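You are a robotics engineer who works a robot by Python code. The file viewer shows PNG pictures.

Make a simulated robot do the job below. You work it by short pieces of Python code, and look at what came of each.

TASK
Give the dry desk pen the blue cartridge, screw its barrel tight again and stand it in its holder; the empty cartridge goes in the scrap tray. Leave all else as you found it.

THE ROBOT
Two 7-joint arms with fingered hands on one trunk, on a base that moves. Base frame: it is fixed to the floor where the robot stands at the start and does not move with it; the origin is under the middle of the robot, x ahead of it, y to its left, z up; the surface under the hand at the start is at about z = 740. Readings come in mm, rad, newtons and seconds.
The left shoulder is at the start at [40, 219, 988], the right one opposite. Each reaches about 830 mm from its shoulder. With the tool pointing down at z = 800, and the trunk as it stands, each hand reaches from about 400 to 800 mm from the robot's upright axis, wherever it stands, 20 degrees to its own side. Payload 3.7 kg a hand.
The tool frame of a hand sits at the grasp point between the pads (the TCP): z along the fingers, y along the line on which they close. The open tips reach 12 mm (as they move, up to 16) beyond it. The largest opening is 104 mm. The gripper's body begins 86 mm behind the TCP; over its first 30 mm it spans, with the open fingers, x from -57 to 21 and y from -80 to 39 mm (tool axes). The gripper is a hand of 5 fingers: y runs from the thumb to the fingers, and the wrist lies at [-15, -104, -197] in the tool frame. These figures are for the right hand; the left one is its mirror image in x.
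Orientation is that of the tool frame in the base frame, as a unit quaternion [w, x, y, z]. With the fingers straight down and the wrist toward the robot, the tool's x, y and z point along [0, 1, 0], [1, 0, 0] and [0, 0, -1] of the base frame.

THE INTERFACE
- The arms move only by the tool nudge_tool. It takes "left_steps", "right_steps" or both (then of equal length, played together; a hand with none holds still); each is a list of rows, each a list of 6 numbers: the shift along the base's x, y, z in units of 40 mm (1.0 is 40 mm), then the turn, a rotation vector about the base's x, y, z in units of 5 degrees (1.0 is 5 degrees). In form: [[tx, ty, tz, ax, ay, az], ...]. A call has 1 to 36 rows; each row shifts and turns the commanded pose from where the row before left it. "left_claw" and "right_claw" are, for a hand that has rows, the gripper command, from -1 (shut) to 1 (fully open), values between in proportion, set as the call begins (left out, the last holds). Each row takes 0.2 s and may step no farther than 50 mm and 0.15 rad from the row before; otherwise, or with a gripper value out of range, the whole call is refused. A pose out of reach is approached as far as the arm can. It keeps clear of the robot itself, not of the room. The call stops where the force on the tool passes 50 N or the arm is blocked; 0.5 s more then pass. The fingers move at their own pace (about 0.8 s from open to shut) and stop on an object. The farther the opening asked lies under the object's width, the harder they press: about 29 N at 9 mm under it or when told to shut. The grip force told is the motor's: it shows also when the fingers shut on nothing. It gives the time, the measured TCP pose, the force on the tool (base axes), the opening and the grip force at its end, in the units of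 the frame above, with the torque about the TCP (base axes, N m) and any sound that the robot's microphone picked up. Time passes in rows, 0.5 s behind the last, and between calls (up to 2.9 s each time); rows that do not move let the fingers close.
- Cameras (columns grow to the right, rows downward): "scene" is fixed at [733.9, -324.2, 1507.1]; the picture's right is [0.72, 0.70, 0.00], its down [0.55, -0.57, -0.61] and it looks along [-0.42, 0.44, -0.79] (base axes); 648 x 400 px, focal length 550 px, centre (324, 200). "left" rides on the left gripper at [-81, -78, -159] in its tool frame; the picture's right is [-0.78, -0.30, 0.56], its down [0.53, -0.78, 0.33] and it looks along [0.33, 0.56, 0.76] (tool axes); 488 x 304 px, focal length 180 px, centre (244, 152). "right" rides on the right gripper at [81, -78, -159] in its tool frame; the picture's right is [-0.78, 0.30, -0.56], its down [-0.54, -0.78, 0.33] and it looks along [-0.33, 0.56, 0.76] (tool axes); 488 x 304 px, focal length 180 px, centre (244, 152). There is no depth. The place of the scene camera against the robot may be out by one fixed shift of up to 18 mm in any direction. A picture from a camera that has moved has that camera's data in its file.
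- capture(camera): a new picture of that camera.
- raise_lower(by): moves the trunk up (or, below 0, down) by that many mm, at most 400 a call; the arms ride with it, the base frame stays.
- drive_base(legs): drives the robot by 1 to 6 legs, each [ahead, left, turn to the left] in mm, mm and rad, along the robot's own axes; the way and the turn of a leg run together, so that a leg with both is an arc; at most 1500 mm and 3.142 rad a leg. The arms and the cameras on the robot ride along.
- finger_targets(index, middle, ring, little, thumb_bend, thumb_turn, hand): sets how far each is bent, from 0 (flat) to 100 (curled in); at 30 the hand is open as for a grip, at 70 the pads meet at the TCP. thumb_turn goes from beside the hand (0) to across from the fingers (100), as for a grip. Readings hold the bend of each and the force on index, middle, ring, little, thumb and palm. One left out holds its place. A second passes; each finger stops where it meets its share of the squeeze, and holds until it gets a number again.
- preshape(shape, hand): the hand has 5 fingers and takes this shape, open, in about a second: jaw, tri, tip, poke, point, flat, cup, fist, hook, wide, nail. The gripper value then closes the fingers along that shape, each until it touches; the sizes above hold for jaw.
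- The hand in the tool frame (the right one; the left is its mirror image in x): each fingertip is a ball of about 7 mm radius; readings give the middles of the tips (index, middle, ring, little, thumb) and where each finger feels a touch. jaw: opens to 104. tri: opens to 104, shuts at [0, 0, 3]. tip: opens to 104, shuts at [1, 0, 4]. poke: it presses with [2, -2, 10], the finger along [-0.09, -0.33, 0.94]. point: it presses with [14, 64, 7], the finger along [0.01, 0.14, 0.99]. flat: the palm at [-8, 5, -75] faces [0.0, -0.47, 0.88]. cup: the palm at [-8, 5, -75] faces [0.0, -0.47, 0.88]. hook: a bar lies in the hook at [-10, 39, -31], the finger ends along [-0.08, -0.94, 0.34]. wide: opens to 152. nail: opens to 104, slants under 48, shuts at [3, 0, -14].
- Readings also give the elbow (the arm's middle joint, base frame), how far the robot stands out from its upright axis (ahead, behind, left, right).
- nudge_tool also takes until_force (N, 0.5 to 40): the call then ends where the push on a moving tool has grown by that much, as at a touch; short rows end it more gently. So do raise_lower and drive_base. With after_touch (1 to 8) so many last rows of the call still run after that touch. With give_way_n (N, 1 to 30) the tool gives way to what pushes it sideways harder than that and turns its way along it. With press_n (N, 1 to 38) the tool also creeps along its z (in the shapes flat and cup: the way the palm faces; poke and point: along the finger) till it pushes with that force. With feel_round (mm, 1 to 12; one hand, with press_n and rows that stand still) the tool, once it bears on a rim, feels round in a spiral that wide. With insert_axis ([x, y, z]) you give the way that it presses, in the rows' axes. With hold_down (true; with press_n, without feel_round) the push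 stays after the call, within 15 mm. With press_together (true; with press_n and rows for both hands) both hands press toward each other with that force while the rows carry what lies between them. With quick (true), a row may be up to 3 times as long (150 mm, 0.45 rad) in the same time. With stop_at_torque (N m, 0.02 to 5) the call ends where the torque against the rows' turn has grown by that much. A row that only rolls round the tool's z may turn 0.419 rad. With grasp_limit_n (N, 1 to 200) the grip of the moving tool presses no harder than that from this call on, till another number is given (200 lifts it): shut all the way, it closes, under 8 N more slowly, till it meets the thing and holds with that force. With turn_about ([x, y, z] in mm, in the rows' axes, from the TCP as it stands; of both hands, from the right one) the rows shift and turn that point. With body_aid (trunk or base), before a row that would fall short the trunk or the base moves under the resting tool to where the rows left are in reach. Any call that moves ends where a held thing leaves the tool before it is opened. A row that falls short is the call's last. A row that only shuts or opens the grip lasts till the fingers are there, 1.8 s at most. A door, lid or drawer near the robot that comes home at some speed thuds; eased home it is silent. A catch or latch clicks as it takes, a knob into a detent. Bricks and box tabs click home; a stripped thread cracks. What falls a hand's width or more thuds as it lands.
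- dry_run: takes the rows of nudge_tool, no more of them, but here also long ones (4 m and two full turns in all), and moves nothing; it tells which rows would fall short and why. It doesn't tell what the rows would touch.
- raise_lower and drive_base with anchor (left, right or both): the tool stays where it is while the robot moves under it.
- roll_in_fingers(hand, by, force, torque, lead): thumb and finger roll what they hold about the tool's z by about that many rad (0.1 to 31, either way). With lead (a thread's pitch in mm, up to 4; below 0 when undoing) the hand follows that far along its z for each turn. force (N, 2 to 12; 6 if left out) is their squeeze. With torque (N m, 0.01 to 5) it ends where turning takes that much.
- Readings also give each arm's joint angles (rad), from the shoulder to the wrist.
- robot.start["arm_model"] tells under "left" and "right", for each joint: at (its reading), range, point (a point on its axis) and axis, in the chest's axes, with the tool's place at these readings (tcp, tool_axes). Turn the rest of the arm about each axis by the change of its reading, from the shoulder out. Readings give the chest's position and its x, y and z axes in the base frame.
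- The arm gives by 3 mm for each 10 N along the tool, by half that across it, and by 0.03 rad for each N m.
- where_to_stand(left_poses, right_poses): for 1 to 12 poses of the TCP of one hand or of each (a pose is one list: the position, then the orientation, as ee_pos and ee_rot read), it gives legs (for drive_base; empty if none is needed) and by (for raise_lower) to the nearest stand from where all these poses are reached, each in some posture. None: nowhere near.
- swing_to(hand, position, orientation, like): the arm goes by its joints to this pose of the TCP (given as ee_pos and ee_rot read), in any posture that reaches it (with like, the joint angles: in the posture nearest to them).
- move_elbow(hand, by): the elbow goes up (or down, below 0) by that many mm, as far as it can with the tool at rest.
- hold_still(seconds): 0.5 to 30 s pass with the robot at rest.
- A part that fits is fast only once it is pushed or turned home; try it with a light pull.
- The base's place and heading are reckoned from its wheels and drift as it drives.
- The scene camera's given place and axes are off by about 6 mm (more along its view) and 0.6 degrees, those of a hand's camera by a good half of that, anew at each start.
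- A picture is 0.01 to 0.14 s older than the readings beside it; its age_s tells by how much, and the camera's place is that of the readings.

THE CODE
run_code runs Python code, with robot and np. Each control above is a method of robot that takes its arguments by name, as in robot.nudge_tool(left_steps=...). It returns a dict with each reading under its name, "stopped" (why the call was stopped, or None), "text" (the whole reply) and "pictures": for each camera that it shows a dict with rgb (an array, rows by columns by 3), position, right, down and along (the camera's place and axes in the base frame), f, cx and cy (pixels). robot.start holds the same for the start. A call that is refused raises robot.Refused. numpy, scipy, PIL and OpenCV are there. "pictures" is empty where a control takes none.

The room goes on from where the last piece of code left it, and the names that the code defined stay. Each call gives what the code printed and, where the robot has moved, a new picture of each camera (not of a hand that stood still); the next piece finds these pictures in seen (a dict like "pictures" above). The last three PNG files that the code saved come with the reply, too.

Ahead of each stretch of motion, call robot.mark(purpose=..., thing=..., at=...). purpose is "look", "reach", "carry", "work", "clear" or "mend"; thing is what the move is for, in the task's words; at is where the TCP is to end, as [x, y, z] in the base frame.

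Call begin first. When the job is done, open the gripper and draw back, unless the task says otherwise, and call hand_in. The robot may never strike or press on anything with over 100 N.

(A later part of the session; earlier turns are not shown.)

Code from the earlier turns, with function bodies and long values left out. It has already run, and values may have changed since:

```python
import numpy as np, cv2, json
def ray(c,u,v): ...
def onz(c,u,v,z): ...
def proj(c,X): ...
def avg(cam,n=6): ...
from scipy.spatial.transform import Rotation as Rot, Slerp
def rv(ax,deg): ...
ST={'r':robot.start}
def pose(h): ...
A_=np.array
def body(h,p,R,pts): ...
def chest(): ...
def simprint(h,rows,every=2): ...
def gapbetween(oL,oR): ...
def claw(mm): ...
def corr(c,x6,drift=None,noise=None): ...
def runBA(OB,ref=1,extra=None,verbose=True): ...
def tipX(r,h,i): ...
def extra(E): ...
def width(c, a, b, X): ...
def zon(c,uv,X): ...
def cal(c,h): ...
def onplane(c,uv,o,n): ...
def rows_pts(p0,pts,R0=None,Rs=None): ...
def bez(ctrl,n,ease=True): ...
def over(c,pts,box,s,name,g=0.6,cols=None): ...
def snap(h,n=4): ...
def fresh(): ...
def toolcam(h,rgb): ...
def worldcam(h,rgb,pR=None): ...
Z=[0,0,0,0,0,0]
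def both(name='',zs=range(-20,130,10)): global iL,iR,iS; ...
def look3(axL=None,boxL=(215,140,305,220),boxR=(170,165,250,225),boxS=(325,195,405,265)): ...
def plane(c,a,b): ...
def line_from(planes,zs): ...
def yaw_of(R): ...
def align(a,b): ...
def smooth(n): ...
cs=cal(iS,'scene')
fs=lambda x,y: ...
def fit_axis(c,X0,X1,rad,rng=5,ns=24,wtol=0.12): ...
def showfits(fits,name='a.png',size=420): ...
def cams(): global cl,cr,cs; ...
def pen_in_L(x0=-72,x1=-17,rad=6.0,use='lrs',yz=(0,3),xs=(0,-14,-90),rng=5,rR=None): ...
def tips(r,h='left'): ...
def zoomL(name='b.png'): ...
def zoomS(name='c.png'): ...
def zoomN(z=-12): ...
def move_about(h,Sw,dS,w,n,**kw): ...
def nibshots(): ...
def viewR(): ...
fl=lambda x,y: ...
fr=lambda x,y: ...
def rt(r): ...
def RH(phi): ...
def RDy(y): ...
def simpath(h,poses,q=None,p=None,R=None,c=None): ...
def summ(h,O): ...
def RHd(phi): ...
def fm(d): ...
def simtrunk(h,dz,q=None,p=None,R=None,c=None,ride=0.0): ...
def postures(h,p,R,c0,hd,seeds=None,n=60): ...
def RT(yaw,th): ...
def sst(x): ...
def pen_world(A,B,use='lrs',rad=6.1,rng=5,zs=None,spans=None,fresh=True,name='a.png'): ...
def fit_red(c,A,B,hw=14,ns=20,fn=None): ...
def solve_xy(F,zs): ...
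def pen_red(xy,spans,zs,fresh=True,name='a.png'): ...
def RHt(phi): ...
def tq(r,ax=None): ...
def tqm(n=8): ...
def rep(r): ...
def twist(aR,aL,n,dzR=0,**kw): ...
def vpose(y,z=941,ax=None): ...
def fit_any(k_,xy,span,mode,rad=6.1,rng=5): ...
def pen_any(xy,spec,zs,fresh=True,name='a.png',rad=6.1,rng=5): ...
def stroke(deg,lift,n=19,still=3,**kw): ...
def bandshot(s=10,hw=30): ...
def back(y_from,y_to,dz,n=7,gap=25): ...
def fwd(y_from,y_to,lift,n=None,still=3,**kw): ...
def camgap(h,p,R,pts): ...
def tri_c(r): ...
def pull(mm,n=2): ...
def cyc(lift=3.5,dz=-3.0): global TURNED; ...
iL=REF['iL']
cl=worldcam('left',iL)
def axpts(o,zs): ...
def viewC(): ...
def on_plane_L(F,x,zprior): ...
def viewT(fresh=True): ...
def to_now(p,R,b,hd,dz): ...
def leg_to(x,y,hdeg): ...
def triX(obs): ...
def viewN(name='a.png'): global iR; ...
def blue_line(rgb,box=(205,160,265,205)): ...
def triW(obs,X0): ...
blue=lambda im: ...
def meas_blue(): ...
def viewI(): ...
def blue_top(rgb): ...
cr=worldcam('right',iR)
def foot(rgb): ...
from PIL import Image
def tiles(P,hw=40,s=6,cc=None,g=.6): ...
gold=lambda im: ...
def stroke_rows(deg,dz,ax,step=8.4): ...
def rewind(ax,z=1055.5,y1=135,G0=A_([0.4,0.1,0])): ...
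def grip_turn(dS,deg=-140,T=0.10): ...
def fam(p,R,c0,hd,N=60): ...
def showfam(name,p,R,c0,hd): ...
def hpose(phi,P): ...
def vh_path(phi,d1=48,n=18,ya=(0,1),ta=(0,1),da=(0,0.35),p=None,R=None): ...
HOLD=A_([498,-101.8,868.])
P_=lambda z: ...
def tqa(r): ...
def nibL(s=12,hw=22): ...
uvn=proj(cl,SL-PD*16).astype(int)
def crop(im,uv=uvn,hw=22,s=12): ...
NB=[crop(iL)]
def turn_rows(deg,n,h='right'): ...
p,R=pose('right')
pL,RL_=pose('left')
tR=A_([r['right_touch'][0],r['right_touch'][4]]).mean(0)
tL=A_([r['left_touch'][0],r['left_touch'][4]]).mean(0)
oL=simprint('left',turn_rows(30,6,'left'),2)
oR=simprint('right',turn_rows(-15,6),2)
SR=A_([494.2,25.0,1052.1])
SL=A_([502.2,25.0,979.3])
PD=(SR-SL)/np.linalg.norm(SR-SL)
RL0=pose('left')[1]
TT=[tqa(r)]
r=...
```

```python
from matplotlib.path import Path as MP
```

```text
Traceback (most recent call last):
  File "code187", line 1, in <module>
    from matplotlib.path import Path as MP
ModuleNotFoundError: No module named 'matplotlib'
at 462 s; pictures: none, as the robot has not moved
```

```python
HP=np.array([(0,195),(45,200),(75,160),(170,115),(205,112),(245,150),(262,200),(256,240),(205,254),(162,254),(142,304),(0,304)],np.float32)
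pL,RL_=pose('left');p,R=pose('right');c0,hd=chest()
print('left phi',np.degrees(np.arctan2(RL_[1,2],RL_[0,2])),RL_.round(2),'right phi',np.degrees(np.arctan2(R[1,2],R[0,2])))
pH,RHh=hpose(88,HOLD+[0,0,45])
oR=simpath('right',[(pH,RHh),(pH-[0,0,45],RHh)]);print(summ('right',oR))
SRb=body('right',oR[-1][3],oR[-1][4],oR[-1][2])
res=[]
for dphi in (0,-15,-30,-45):
  for pit in (0,15,30):
    for back_ in (50,80):
      for dy in (0,40):
        for dz in (0,-50,-100):
          u=RL_[:,2].copy();u[2]=0;u/=np.linalg.norm(u);u2=rv('z',dphi)@u
          Rn=Rot.from_rotvec(np.cross([0,0,1.],u2)*np.radians(pit)).as_matrix()@rv('z',dphi)@RL_;pn=pL-u*back_+[0,dy,dz]
          c=worldcam('left',iL,(pn,Rn));X=A_([[498,-102,z] for z in (785,800,820,850)]);uv=proj(c,X)
          m=min(min(-cv2.pointPolygonTest(HP,(float(a),float(b)),True),a,b,488-a,304-b) for a,b in uv)
          sc=np.linalg.norm(uv[2]-uv[1])/20
          if m>10: res.append((m,dphi,pit,back_,dy,dz,uv[1].round(),round(sc,2),round(np.linalg.norm(c['position']-X[1])),pn,Rn))
for x in res: print(round(x[0]),x[1:9])
```

```text
left phi -58.68153067599902 [[ 0.12  0.85  0.51]
 [-0.21  0.52 -0.83]
 [-0.97 -0.01  0.24]] right phi 91.3562067989408
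{'m': np.float64(0.41), 'e': np.float64(0.0), 'cl': 64, 'low': 778, 'elb': [113.0, -275.0, 934.0], 'q': [-0.4, 0.15, 0.59, 1.53, 2.22, -0.95, -0.37]}
15 (0, 0, 50, 0, -50, array([216., 286.]), np.float64(0.59), 361)
25 (0, 0, 50, 0, -100, array([244., 275.]), np.float64(0.62), 340)
13 (0, 0, 50, 40, -100, array([255., 288.]), np.float64(0.58), 373)
18 (0, 0, 80, 0, -50, array([225., 283.]), np.float64(0.54), 388)
27 (0, 0, 80, 0, -100, array([250., 274.]), np.float64(0.57), 368)
16 (0, 0, 80, 40, -100, array([260., 285.]), np.float64(0.54), 401)
18 (0, 15, 50, 0, 0, array([225., 283.]), np.float64(0.45), 400)
26 (0, 15, 50, 0, -50, array([247., 275.]), np.float64(0.5), 369)
30 (0, 15, 50, 0, -100, array([271., 266.]), np.float64(0.56), 343)
17 (0, 15, 50, 40, -50, array([261., 285.]), np.float64(0.49), 398)
25 (0, 15, 50, 40, -100, array([285., 277.]), np.float64(0.55), 373)
22 (0, 15, 80, 0, 0, array([235., 280.]), np.float64(0.43), 423)
30 (0, 15, 80, 0, -50, array([256., 272.]), np.float64(0.48), 394)
30 (0, 15, 80, 0, -100, array([279., 263.]), np.float64(0.53), 369)
13 (0, 15, 80, 40, 0, array([248., 289.]), np.float64(0.42), 451)
20 (0, 15, 80, 40, -50, array([269., 282.]), np.float64(0.47), 423)
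28 (0, 15, 80, 40, -100, array([291., 274.]), np.float64(0.52), 401)
30 (0, 30, 50, 0, 0, array([257., 272.]), np.float64(0.37), 407)
30 (0, 30, 50, 0, -50, array([275., 265.]), np.float64(0.44), 371)
39 (0, 30, 50, 0, -100, array([297., 256.]), np.float64(0.53), 339)
22 (0, 30, 50, 40, 0, array([273., 280.]), np.float64(0.38), 431)
28 (0, 30, 50, 40, -50, array([292., 274.]), np.float64(0.45), 397)
35 (0, 30, 50, 40, -100, array([314., 266.]), np.float64(0.54), 368)
30 (0, 30, 80, 0, 0, array([267., 268.]), np.float64(0.37), 427)
33 (0, 30, 80, 0, -50, array([286., 261.]), np.float64(0.43), 394)
47 (0, 30, 80, 0, -100, array([307., 253.]), np.float64(0.51), 364)
26 (0, 30, 80, 40, 0, array([282., 276.]), np.float64(0.38), 452)
32 (0, 30, 80, 40, -50, array([301., 270.]), np.float64(0.44), 421)
39 (0, 30, 80, 40, -100, array([323., 262.]), np.float64(0.52), 393)
14 (-15, 0, 50, 40, 0, array([204., 272.]), np.float64(0.47), 432)
12 (-15, 0, 50, 40, -50, array([226., 263.]), np.float64(0.49), 408)
11 (-15, 0, 50, 40, -100, array([249., 254.]), np.float64(0.51), 390)
11 (-15, 0, 80, 40, 0, array([210., 267.]), np.float64(0.44), 458)
13 (-15, 15, 50, 40, 0, array([237., 261.]), np.float64(0.4), 442)
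13 (-15, 15, 50, 40, -50, array([256., 253.]), np.float64(0.44), 414)
16 (-15, 15, 50, 40, -100, array([277., 244.]), np.float64(0.49), 390)
20 (-15, 15, 80, 40, -100, array([282., 239.]), np.float64(0.46), 417)
10 (-15, 30, 50, 0, -50, array([271., 239.]), np.float64(0.41), 384)
27 (-15, 30, 50, 0, -100, array([290., 229.]), np.float64(0.49), 353)
15 (-15, 30, 50, 40, 0, array([269., 250.]), np.float64(0.35), 444)
25 (-15, 30, 50, 40, -50, array([286., 242.]), np.float64(0.41), 412)
42 (-15, 30, 50, 40, -100, array([305., 233.]), np.float64(0.48), 383)
17 (-15, 30, 80, 0, -50, array([279., 233.]), np.float64(0.4), 407)
33 (-15, 30, 80, 0, -100, array([298., 223.]), np.float64(0.47), 378)
17 (-15, 30, 80, 40, 0, array([276., 244.]), np.float64(0.34), 466)
31 (-15, 30, 80, 40, -50, array([292., 237.]), np.float64(0.4), 436)
47 (-15, 30, 80, 40, -100, array([311., 228.]), np.float64(0.46), 409)
15 (-30, 30, 50, 0, -100, array([281., 206.]), np.float64(0.45), 362)
12 (-30, 30, 50, 40, -50, array([276., 216.]), np.float64(0.38), 422)
27 (-30, 30, 50, 40, -100, array([294., 206.]), np.float64(0.44), 395)
19 (-30, 30, 80, 0, -100, array([286., 199.]), np.float64(0.43), 387)
16 (-30, 30, 80, 40, -50, array([281., 209.]), np.float64(0.37), 446)
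30 (-30, 30, 80, 40, -100, array([297., 199.]), np.float64(0.42), 420)
17 (-45, 30, 50, 40, -100, array([280., 183.]), np.float64(0.41), 401)
12 (-45, 30, 80, 0, -100, array([273., 178.]), np.float64(0.41), 392)
21 (-45, 30, 80, 40, -100, array([282., 176.]), np.float64(0.4), 426)
at 462 s; pictures: none, as the robot has not moved
```

```python
pL,RL_=pose('left');u=RL_[:,2].copy();u[2]=0;u/=np.linalg.norm(u)
pe=pL-u*62+[0,0,-80];pts=bez([pL,pL-u*55+[0,0,-8],pe],8)
rows=[Z]+rows_pts(pL,pts,RL_,[RL_]*8)
oL=simprint('left',rows,4);print(gapbetween([oL[-1]]*len(oR),oR))
d=robot.dry_run(left_steps=rows);print(d['text'][:80])
robot.mark(purpose='clear',thing='let go of the pen section',at=[float(x) for x in pe])
r=robot.nudge_tool(left_steps=rows,left_claw=claw(40));rep(r);print(r['left_ee_pos'],r['left_joint angles'],r['right_finger_force'])
cams();Image.fromarray(cv2.resize((255*(iL/255.)**.7).astype(np.uint8),None,fx=3,fy=3,interpolation=cv2.INTER_LANCZOS4)).save('a.png')
```

```text
0 [505.  19. 980.] [ 0.55 -0.02 -1.26  1.27  1.1   0.32  1.13] m 0.38 e 0.0 elb [ 64. 268. 961.] wr [318. 126. 919.] cl 246 low 882
4 [481.  58. 952.] [ 0.57  0.11 -1.34  1.29  1.06  0.42  1.26] m 0.51 e 0.0 elb [ 46. 304. 964.] wr [294. 165. 892.] cl 262 low 854
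8 [472.  72. 900.] [ 0.6   0.09 -1.48  1.1   0.97  0.61  1.44] m 0.49 e 0.0 elb [ 53. 304. 968.] wr [285. 179. 839.] cl 248 low 817
[97, 91, 88, 93, 105, 121, 121, 124]
every row is in reach
left fingertips at the last pose, as now bent (base frame)
t 465.3 None Tax [0.039, 0.007] FL [-0.2, -0.4, 0.4] FR [0.6, -0.3, 0.2] {}
   l [[-0.7, 27.3, -14.2], [-1.9, -28.0, -14.8]] None [0.1, 0.0] 40.7
   r [[4.0, 7.1, -14.0], [2.8, -14.4, -14.4]] [[-0.4, 3.2, -8.9], [3.1, -9.2, -12.3]] [22.2, 21.9] 4.9
[474.1, 70.6, 900.2] [0.593, 0.089, -1.459, 1.11, 0.965, 0.597, 1.428] 24.8
at 465 s; pictures: scene, left, a.png
```

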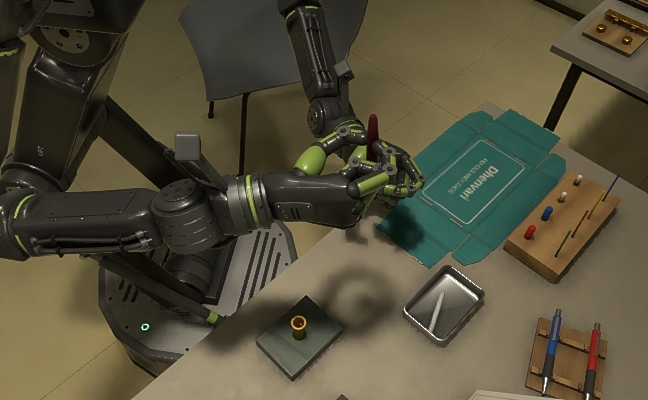

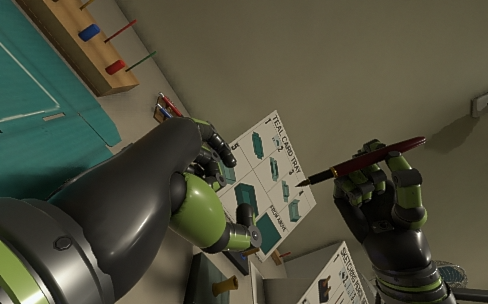

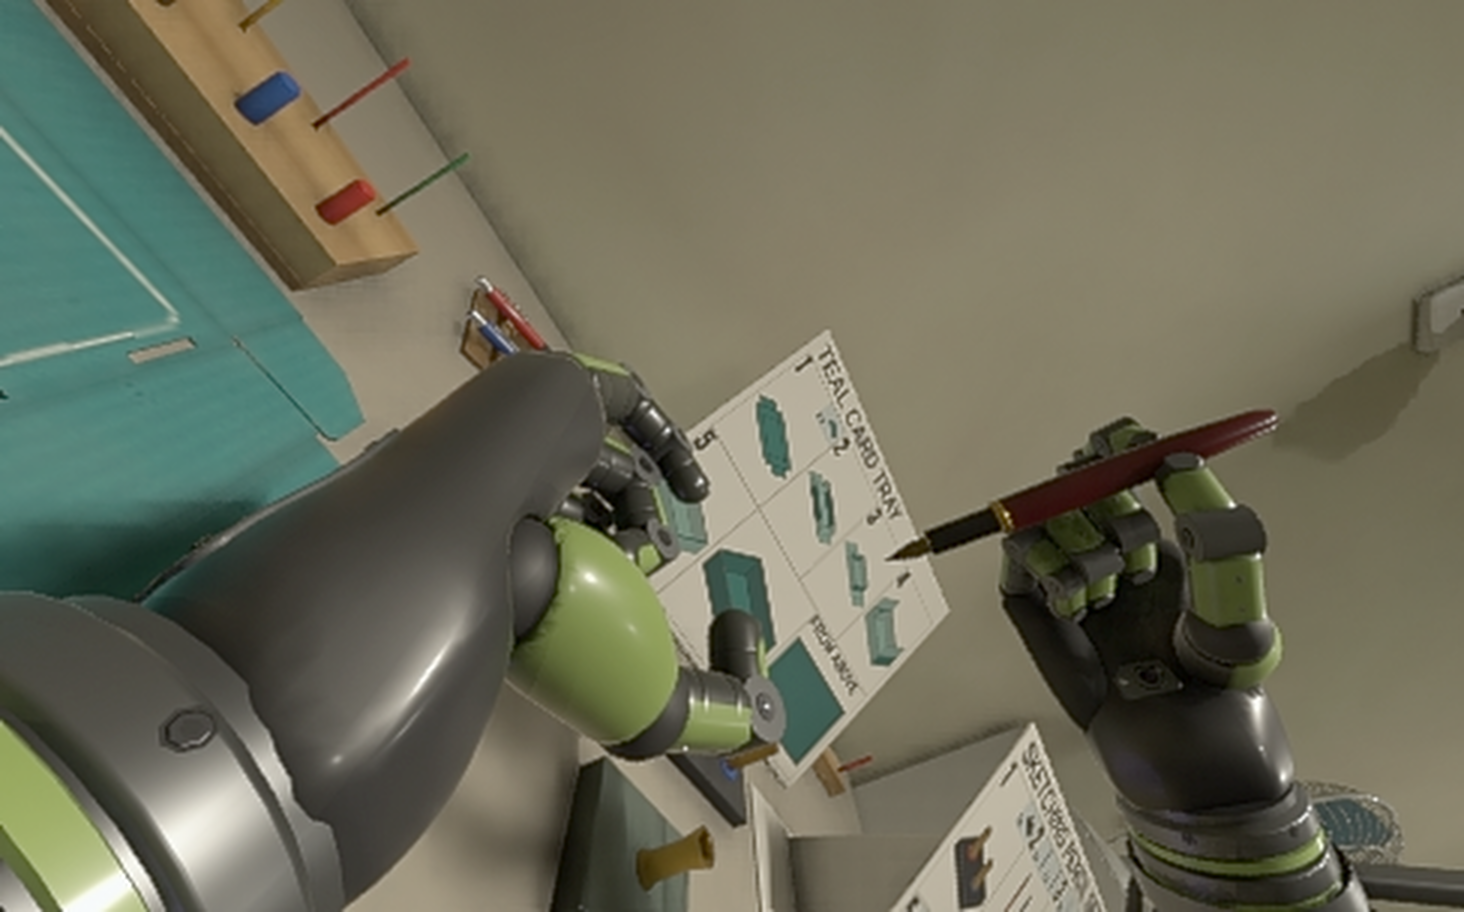

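```python
def zoom(c,uv,hw,s,g=.55,grid=True):
    uv=A_(uv).astype(int);im=np.pad(c['rgb'],((hw,hw),(hw,hw),(0,0)))[uv[1]:uv[1]+2*hw,uv[0]:uv[0]+2*hw]
    print('origin',uv-hw,'scale',s)
    return cv2.resize((255*(im/255.)**g).astype(np.uint8),None,fx=s,fy=s,interpolation=cv2.INTER_LANCZOS4)
a=np.hstack([zoom(cl,(308,182),20,12),zoom(cl,(412,144),20,12),zoom(cl,(228,285),20,12)])
b=np.hstack([zoom(cr,(224,176),20,12),zoom(cs,(372,130),20,12),zoom(cs,(298,326),20,12)])
Image.fromarray(np.vstack([a,b])).save('a.png')
print(proj(cl,A_([498,-101.8,795])),proj(cs,A_([498,-101.8,795])))
```

```text
origin [288 162] scale 12
origin [392 124] scale 12
origin [208 265] scale 12
origin [204 156] scale 12
origin [352 110] scale 12
origin [278 306] scale 12
[232.89004248 280.15011335] [296.79032027 325.09723227]
at 465 s; pictures: a.png
```

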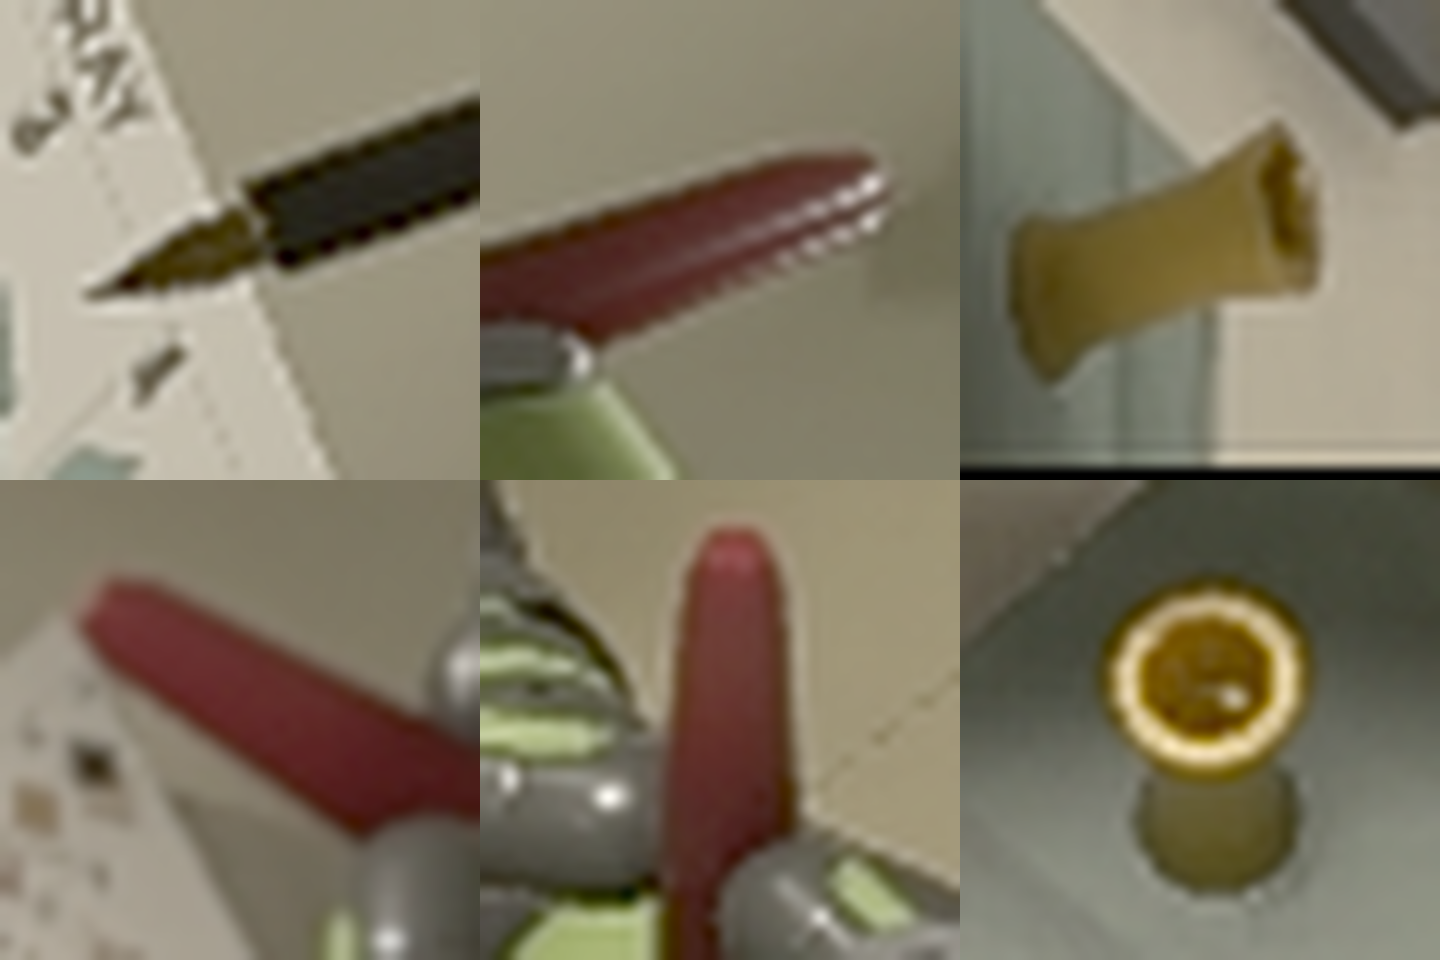

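```python
p,R=pose('right')
TOP,e=triW([(cl,(426.0,139.8)),(cr,(212.2,166.0))],[490,25,1088]);print('top LR',TOP.round(1),e,'S resid',proj(cs,TOP)-[373.0,115.7])
print('top LRS',triW([(cl,(426.0,139.8)),(cr,(212.2,166.0)),(cs,(373.0,115.7))],[490,25,1088]))
FR_=fit_red(cr,TOP+[1,0,-7],TOP+[4,0,-38]);nL=plane(cl,(295.1,186.7),(426.0,139.8));nS=plane(cs,(373.0,115.7),(352+(733-480)/12,110+(800-480)/12))
showfits([FR_],'a.png')
dLR=np.cross(FR_['plane'][1],nL[1]);dLR*=np.sign(dLR[2])/np.linalg.norm(dLR);print('dir LR',dLR.round(3),FR_['plane'][1].round(2),nL[1].round(2),nS[1].round(2),'S check',nS[1]@dLR)
G=p+R@A_([1.4,-3,-10.6]);print('grip by touch',G.round(1),'on line',(TOP+dLR*(G[2]-TOP[2])/dLR[2]).round(1))
def closest(c,uv,A,d):
    o,v=ray(c,*uv);v=v/np.linalg.norm(v);s=np.linalg.lstsq(np.stack([v,-d],1),A-o,rcond=None)[0];return o+s[0]*v,s[1]
for nm,uv in (('tip',(295.1,186.7)),('secend',(309.8,181.0))):
    X,s=closest(cl,uv,TOP,dLR);print(nm,X.round(1),round(s,1),(R.T@(X-p)).round(1))
print('ring',triW([(cl,(235.5,282.3)),(cs,(298.7,322.5))],[498,-102,795]),onz(cl,235.5,282.3,795),onz(cs,298.7,322.5,795),'foot',onz(cl,215.3,289.6,756),onz(cs,278+(1217-960)/12,306+(820-480)/12,756))
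```

```text
top LR [ 488.4   20.8 1091.3] [-0.82  0.54 -1.17 -0.05] S resid [-8.10462012  4.32189672]
top LRS (array([ 489.92013217,   25.34763477, 1091.9053118 ]), array([-1.79, -3.77, -2.42, -0.15, -4.05,  2.41]))
dir LR [-0.077 -0.014  0.997] [-0.9   0.43 -0.06] [-0.65 -0.76 -0.06] [-0.75 -0.66 -0.08] S check -0.008907283213612619
grip by touch [ 492.5   23.  1052.5] on line [ 491.4   21.4 1052.5]
tip [499.5  23.  948.5] -143.2 [-102.2   -7.6  -20.9]
secend [498.4  23.1 967.2] -124.6 [-83.7  -6.6 -19. ]
ring (array([ 495.82833302, -100.05073935,  798.69560721]), array([-1.1 , -2.  , -2.2 , -0.44])) [ 498.94810368 -110.88906385  795.        ] [497.10700556 -97.3534724  795.        ] foot [ 499.59822017 -111.77359011  756.        ] [497.24436487 -98.00567768 756.        ]
at 465 s; pictures: a.png
```

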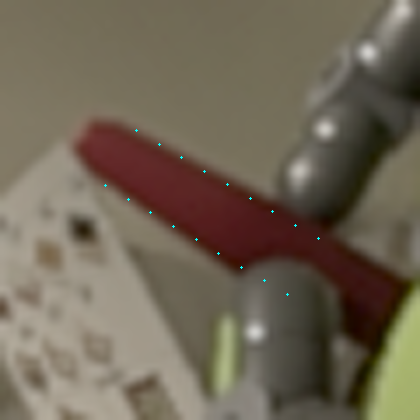

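```python
p,R=pose('right');DT=R.T@dLR;GT=A_([1.4,-2.8,-10.6]);TIPT=GT-DT*103.0;print(DT.round(3),TIPT.round(1))
ax=np.cross(dLR,[0,0,1.]);Rf=rv('z',-2)@Rot.from_rotvec(ax/np.linalg.norm(ax)*np.arcsin(np.linalg.norm(ax))).as_matrix()@R
T0=p+R@TIPT;T1=A_([498.0,-101.5,811.])
n=11;tp=bez([T0,A_([499,-70,915]),A_([498,-101.5,870]),T1],n);w=Rot.from_matrix(Rf@R.T).as_rotvec();Rs=[Rot.from_rotvec(w*min(1,(i+1)/8)).as_matrix()@R for i in range(n)]
pts=[t-Rk@TIPT for t,Rk in zip(tp,Rs)];rows=rows_pts(p,pts,R,Rs)
o=simprint('right',rows,5);print(robot.dry_run(right_steps=rows)['text'][:60])
robot.mark(purpose='carry',thing='desk pen to its holder',at=[float(x) for x in pts[-1]-[0,0,44]])
r=robot.nudge_tool(right_steps=rows);rep(r);print(r['right_joint angles'],r['right_ee_pos'],pts[-1].round(1))
cams();p,R=pose('right');print('tip',p+R@TIPT,R@DT)
a=np.hstack([zoom(cl,proj(cl,A_([498,-101.5,815])),30,8),zoom(cs,proj(cs,p+R@(GT+DT*20)),30,8),zoom(cr,(224,176),30,8)])
Image.fromarray(a).save('a.png')
```

```text
[0.996 0.035 0.085] [-101.2   -6.4  -19.4]
0 [ 496.   23. 1048.] [-0.43  0.41  0.29  2.16  1.85 -0.32  0.25] m 0.35 e 0.0 elb [ 155. -333.  958.] wr [ 397. -172. 1004.] cl 182 low 946
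5 [500. -61. 995.] [-0.51  0.25  0.55  1.99  2.11 -0.66 -0.01] m 0.52 e 0.0 elb [ 107. -317.  955.] wr [ 394. -254.  957.] cl 127 low 899
10 [501. -91. 914.] [-0.44  0.18  0.6   1.69  2.2  -0.89 -0.25] m 0.58 e 0.0 elb [ 106. -289.  941.] wr [ 393. -283.  878.] cl 82 low 820
every row is in reach
right fingertips at the last pose, as 
t 467.9 None Tax [0.015, 0.128] FL [-0.5, -0.1, -0.2] FR [1.0, -0.1, 0.8] {}
   l [[-0.7, 27.3, -14.2], [-1.9, -28.0, -14.8]] None [0.1, 0.0] 40.7
   r [[4.0, 8.4, -13.4], [2.8, -14.4, -14.4]] [[-0.8, 2.9, -9.0], [1.2, -10.2, -11.0]] [22.6, 23.1] 4.9
[-0.443, 0.175, 0.609, 1.691, 2.208, -0.895, -0.262] [500.1, -91.3, 913.2] [501.1 -90.9 913.6]
tip [ 497.81655318 -101.94346672  810.57383515] [-7.34542871e-03  2.29586974e-04  9.99972996e-01]
origin [213 246] scale 8
origin [261 245] scale 8
origin [194 146] scale 8
at 468 s; pictures: scene, right, a.png
```

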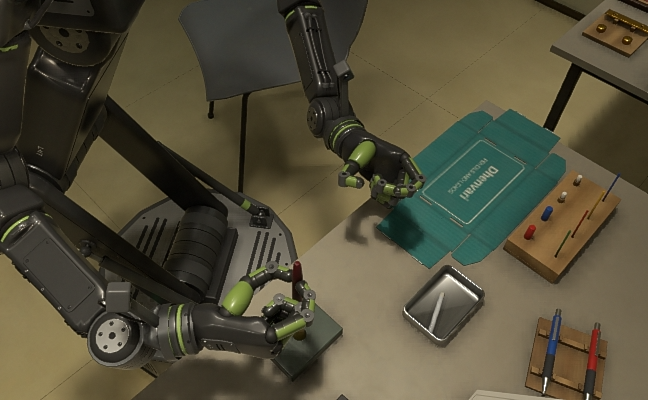

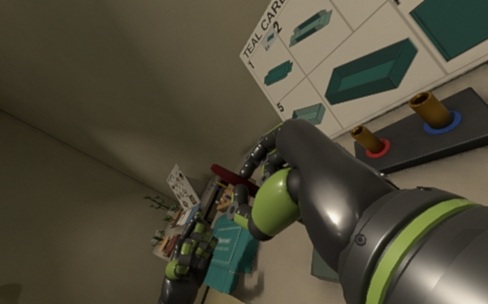

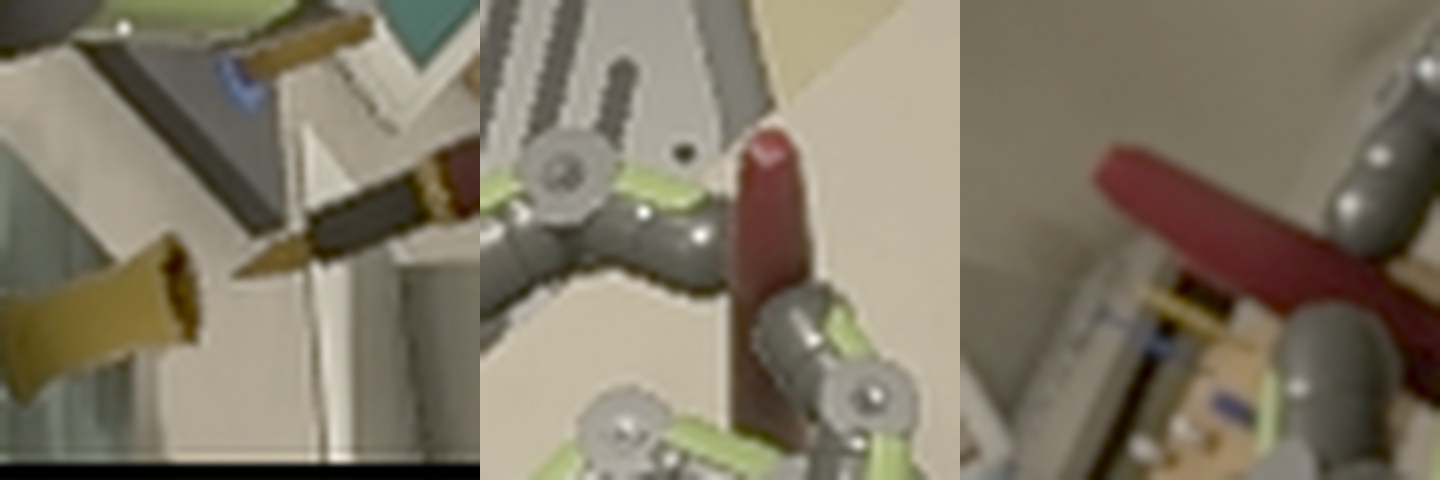

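```python
p,R=pose('right');TP=p+R@(GT+DT*39)
Image.fromarray(np.hstack([zoom(cl,proj(cl,TP),20,12),zoom(cl,(250,277),20,12),zoom(cs,(297,270),20,12)])).save('a.png')
print('pred top',TP.round(1),proj(cl,TP),proj(cr,TP),proj(cs,TP))
print('S top',onz(cs,297.0,263.8,TP[2]),'S ring',onz(cs,298.7,322.5,795))
for nm,uv in (('foot',(215.3,289.6)),('ring',(235.9,282.0)),('tip',(241.9,280.6)),('sec',(252.3,275.8)),('band',(267.3,269.4))):
    print(nm,closest(cl,uv,A_([498,-101.5,0.]),A_([0,0,1.]))[0].round(1))
```

```text
origin [306 226] scale 12
origin [230 257] scale 12
origin [277 250] scale 12
pred top [ 496.8 -101.9  952.6] [326.37781928 246.90987048] [211.0296229  165.39306503] [290.61588073 266.80472076]
S top [499.1044102  -94.15408745 952.57000053] S ring [497.10700556 -97.3534724  795.        ]
foot [ 494.6 -103.6  761.1]
ring [ 494.7 -103.5  799.3]
tip [ 493.9 -104.   809.9]
sec [ 495.  -103.4  828.8]
band [ 496.  -102.8  855.4]
at 468 s; pictures: a.png
```

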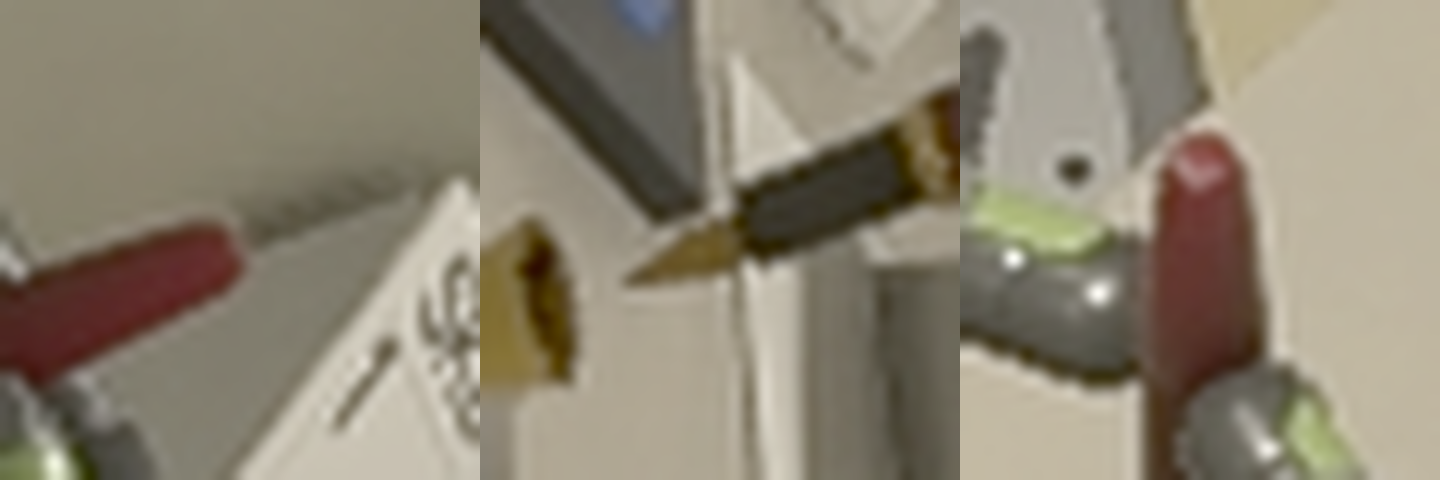

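```python
a=np.hstack([zoom(cr,(322,265),24,10),zoom(cl,(205,272),24,10),zoom(cs,(325,335),24,10)])
Image.fromarray(a).save('a.png')
```

```text
origin [298 241] scale 10
origin [181 248] scale 10
origin [301 311] scale 10
at 468 s; pictures: a.png
```

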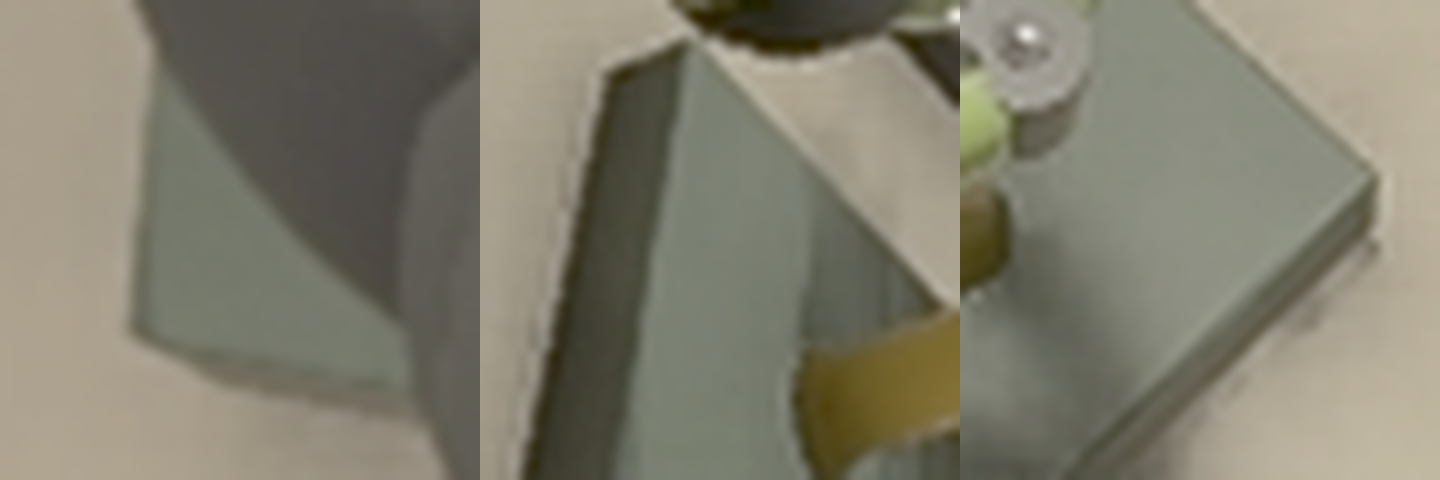

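```python
print('R corner(-x,+y)',onz(cr,298+13.1,241+33.2,756).round(1),' S',onz(cs,306.0,295.7,756).round(1))
print('L corner(+x,+y) top',onz(cl,181+21.0,248+3.7,756).round(1),'bottom',onz(cl,181+12.6,248+7.3,740).round(1),' S',onz(cs,301+41.8,311+17.5,756).round(1))
print('L edge +y',onz(cl,181+14.0,248+47,756).round(1),'L edge +x',onz(cl,181+46.5,248+31,756).round(1),'S edge +x',onz(cs,301+10.5,311+46.5,756).round(1),'S edge +y',onz(cs,301+23.5,311,756).round(1))
print('R edge',onz(cr,298+15.7,241+6.0,756).round(1),onz(cr,298+41,241+38.8,756).round(1),cl['position'].round(),cr['position'].round())
```

```text
R corner(-x,+y) [461.2 -51.8 756. ]  S [460.8 -48.9 756. ]
L corner(+x,+y) top [536.4 -59.6 756. ] bottom [534.7 -58.2 740. ]  S [535.3 -48.5 756. ]
L edge +y [470.3 -60.2 756. ] L edge +x [ 535.4 -151.5  756. ] S edge +x [ 533.5 -109.9  756. ] S edge +y [497.7 -47.4 756. ]
R edge [495.9 -52.1 756. ] [460.4 -93.2 756. ] [322. 174. 944.] [ 415. -259.  977.]
at 468 s; pictures: none, as the robot has not moved
```

```python
p,R=pose('right');T0=p+R@TIPT
wv=np.cross(A_([0.84,0.54,0]),[0,0,1.])*np.radians(0.8)
Rf=Rot.from_rotvec(wv).as_matrix()@R;print((R@DT).round(3),(Rf@DT).round(3))
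zs=[-3,-8,-13,-18,-23,-28,-32,-36,-39,-42,-45,-48,-51]
Rs=[Rot.from_rotvec(wv*min(1,(i+1)/2)).as_matrix()@R for i in range(len(zs))]
pts=[T0+A_([1.2,-2.1,0])*min(1,(i+1)/2)+[0,0,z]-Rk@TIPT for i,(z,Rk) in enumerate(zip(zs,Rs))]
rows=rows_pts(p,pts,R,Rs);o=simprint('right',rows,6)
robot.mark(purpose='carry',thing='desk pen into its holder',at=[float(x) for x in pts[-3]])
r=robot.nudge_tool(right_steps=rows,until_force=2.0);rep(r);print(r['right_ee_pos'])
cams();p,R=pose('right');print('tip',p+R@TIPT,R@DT)
a=np.hstack([zoom(cl,proj(cl,A_([498,-101.5,815])),30,8),zoom(cs,proj(cs,p+R@(GT+DT*20)),30,8),zoom(cr,(224,176),30,8)])
Image.fromarray(a).save('a.png')
```

```text
[-0.007  0.     1.   ] [-0.019 -0.007  1.   ]
0 [500. -93. 910.] [-0.43  0.17  0.61  1.66  2.22 -0.92 -0.28] m 0.58 e 0.0 elb [ 108. -286.  941.] wr [ 393. -286.  873.] cl 78 low 815
6 [500. -94. 881.] [-0.39  0.16  0.62  1.54  2.24 -0.99 -0.37] m 0.56 e 0.0 elb [ 115. -274.  935.] wr [ 394. -287.  842.] cl 64 low 784
12 [500. -94. 862.] [-0.36  0.15  0.62  1.45  2.25 -1.03 -0.43] m 0.55 e 0.0 elb [ 121. -268.  932.] wr [ 394. -287.  823.] cl 54 low 765
t 471.0 stopped in row 13 (right hand): the force on the tool changed by as much as was asked; the commanded pose now lies on the row's line, as far along as the tool got Tax [-0.042, 0.074] FL [0.7, 0.4, -0.3] FR [0.7, 0.5, 0.8] {}
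   l [[-0.7, 27.3, -14.2], [-1.9, -28.0, -14.8]] None [0.1, 0.1] 40.7
   r [[4.0, 8.4, -13.4], [2.8, -14.4, -14.4]] [[1.3, 3.4, -9.4], [1.5, -9.0, -11.3]] [22.6, 24.3] 4.8
[501.1, -93.1, 870.6]
tip [ 499.3159947  -103.23577242  767.91255838] [-0.01232346 -0.00468325  0.9999131 ]
origin [213 246] scale 8
origin [262 263] scale 8
origin [194 146] scale 8
at 471 s; pictures: scene, right, a.png
```

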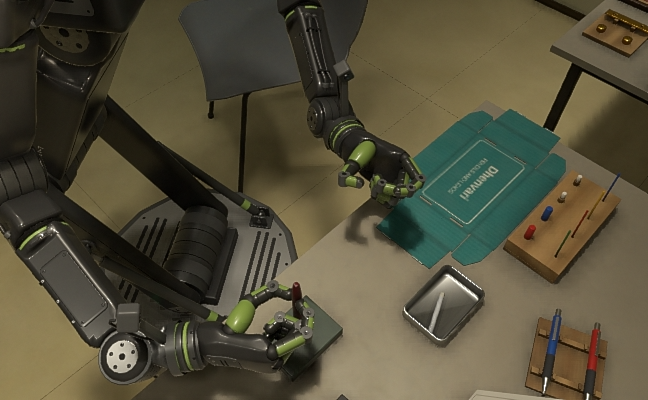

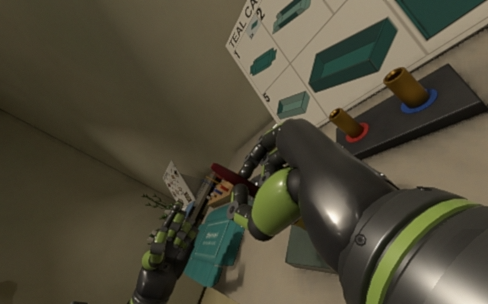

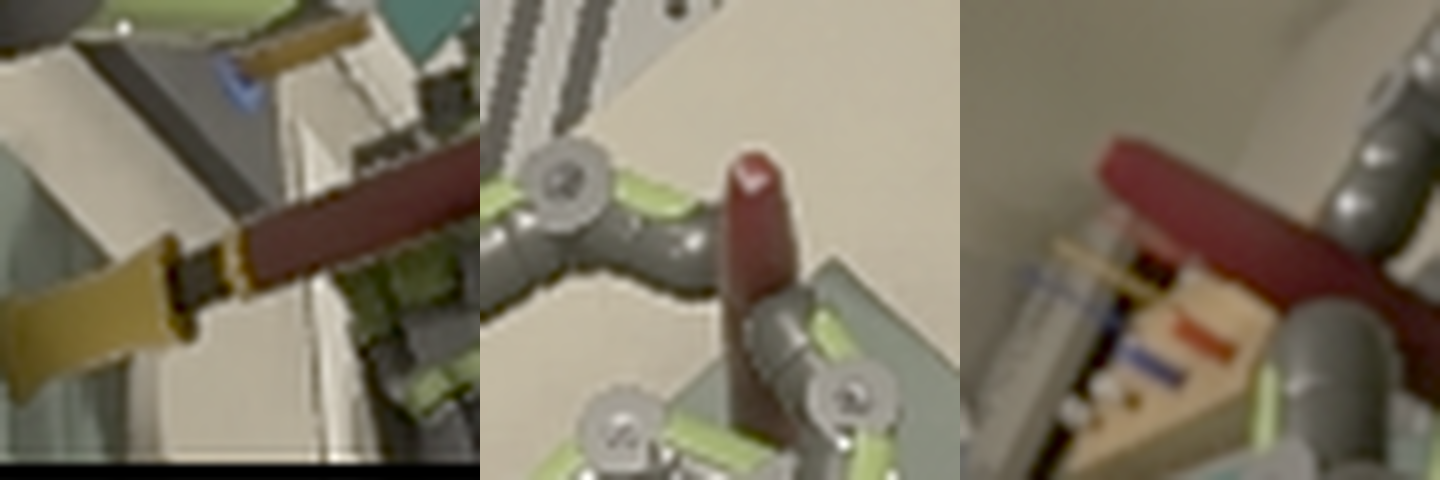

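```python
p,R=pose('right');pe=p+[-55,-55,115]
pts=bez([p,p+[0,-45,12],p+[-15,-55,70],pe],9);rows=[Z,Z]+rows_pts(p,pts,R,[R]*9)
o=simprint('right',rows,2);print(robot.dry_run(right_steps=rows)['text'][:40])
robot.mark(purpose='clear',thing='let go of the desk pen in its holder',at=[float(x) for x in pe])
r=robot.nudge_tool(right_steps=rows[:1],right_claw=claw(44));rep(r)
cams();a=np.hstack([zoom(cl,proj(cl,A_([498,-101.5,845])),48,5),zoom(cs,proj(cs,p+R@(GT+DT*20)),30,8),zoom(cr,(224,176),30,8)])
Image.fromarray(a).save('a.png')
```

```text
0 [501. -93. 871.] [-0.37  0.15  0.62  1.49  2.23 -1.01 -0.39] m 0.55 e 0.0 elb [ 119. -269.  933.] wr [ 394. -286.  833.] cl 58 low 775
2 [ 501. -103.  874.] [-0.38  0.17  0.63  1.5   2.24 -1.02 -0.38] m 0.57 e 0.0 elb [ 118. -275.  935.] wr [ 394. -296.  837.] cl 57 low 779
4 [ 496. -128.  896.] [-0.44  0.19  0.68  1.56  2.27 -1.02 -0.32] m 0.59 e 0.0 elb [ 109. -293.  944.] wr [ 389. -321.  859.] cl 62 low 801
6 [ 481. -142.  932.] [-0.53  0.2   0.72  1.71  2.28 -0.99 -0.23] m 0.58 e 0.0 elb [  89. -309.  956.] wr [ 374. -335.  894.] cl 80 low 836
8 [ 462. -147.  965.] [-0.62  0.18  0.76  1.85  2.29 -0.96 -0.16] m 0.53 e 0.0 elb [  66. -320.  970.] wr [ 355. -340.  927.] cl 102 low 869
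10 [ 446. -148.  986.] [-0.69  0.16  0.79  1.95  2.3  -0.94 -0.12] m 0.47 e 0.0 elb [  48. -324.  980.] wr [ 339. -341.  948.] cl 119 low 890
every row is in reach
right fingertips a
t 472.6 None Tax [0.002, 0.07] FL [0.6, -0.7, -0.6] FR [0.5, 0.5, -0.5] {}
   l [[-0.7, 27.3, -14.2], [-1.9, -28.0, -14.8]] None [0.1, 0.0] 40.7
   r [[1.0, 29.4, -14.2], [2.0, -30.0, -14.5]] None [0.0, 0.0] 44.5
origin [212 221] scale 5
origin [262 263] scale 8
origin [194 146] scale 8
at 473 s; pictures: scene, right, a.png
```

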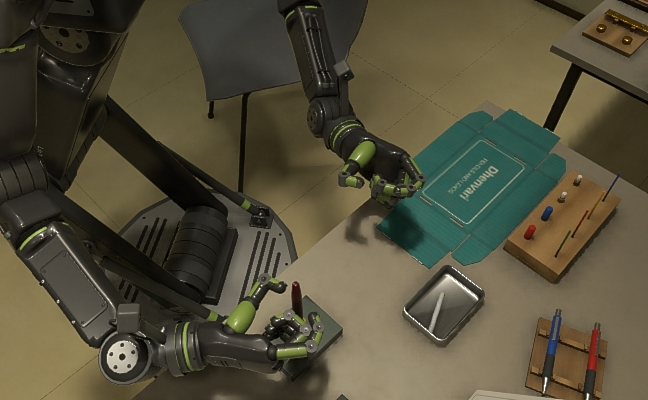

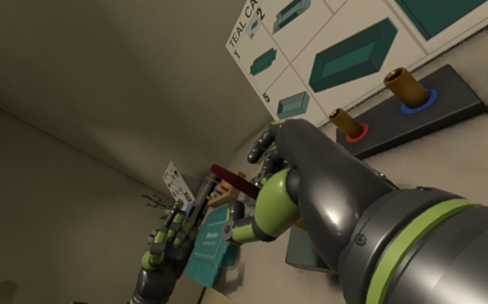

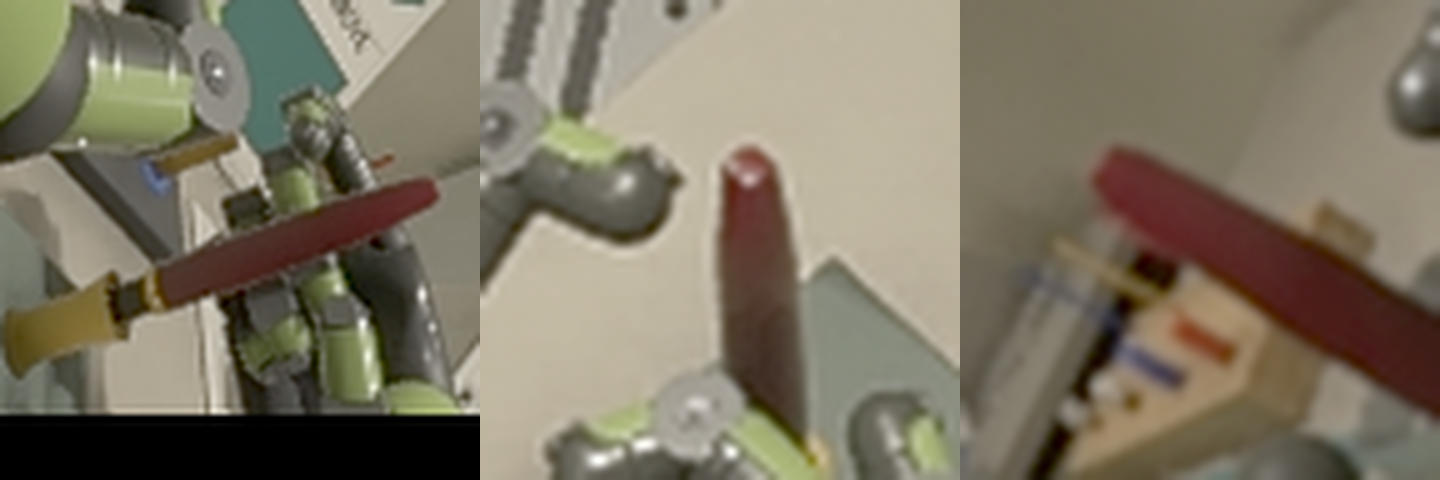

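```python
r=robot.nudge_tool(right_steps=rows[2:]);rep(r);print(r['right_ee_pos'],r['left_ee_pos'])
cams()
s0=robot.start['pictures']['scene']['rgb']
Image.fromarray(np.vstack([cv2.resize(s0,None,fx=2,fy=2,interpolation=cv2.INTER_CUBIC),cv2.resize(cs['rgb'].astype(np.uint8),None,fx=2,fy=2,interpolation=cv2.INTER_CUBIC)])).save('a.png')
a=np.hstack([zoom({'rgb':s0},(298,310),40,6),zoom(cs,(298,310),40,6),zoom(cl,proj(cl,A_([498,-101.5,835])),48,5)])
Image.fromarray(a).save('b.png')
```

```text
t 475.0 None Tax [-0.028, 0.141] FL [-0.4, 0.2, -0.2] FR [0.7, -0.5, -0.3] {}
   l [[-0.7, 27.3, -14.2], [-1.9, -28.0, -14.8]] None [0.0, 0.0] 40.7
   r [[1.0, 29.4, -14.2], [2.0, -30.0, -14.5]] None [0.0, 0.0] 44.5
[444.8, -149.6, 985.3] [473.6, 70.9, 899.1]
origin [258 270] scale 6
origin [258 270] scale 6
origin [207 223] scale 5
at 475 s; pictures: scene, right, a.png, b.png
```

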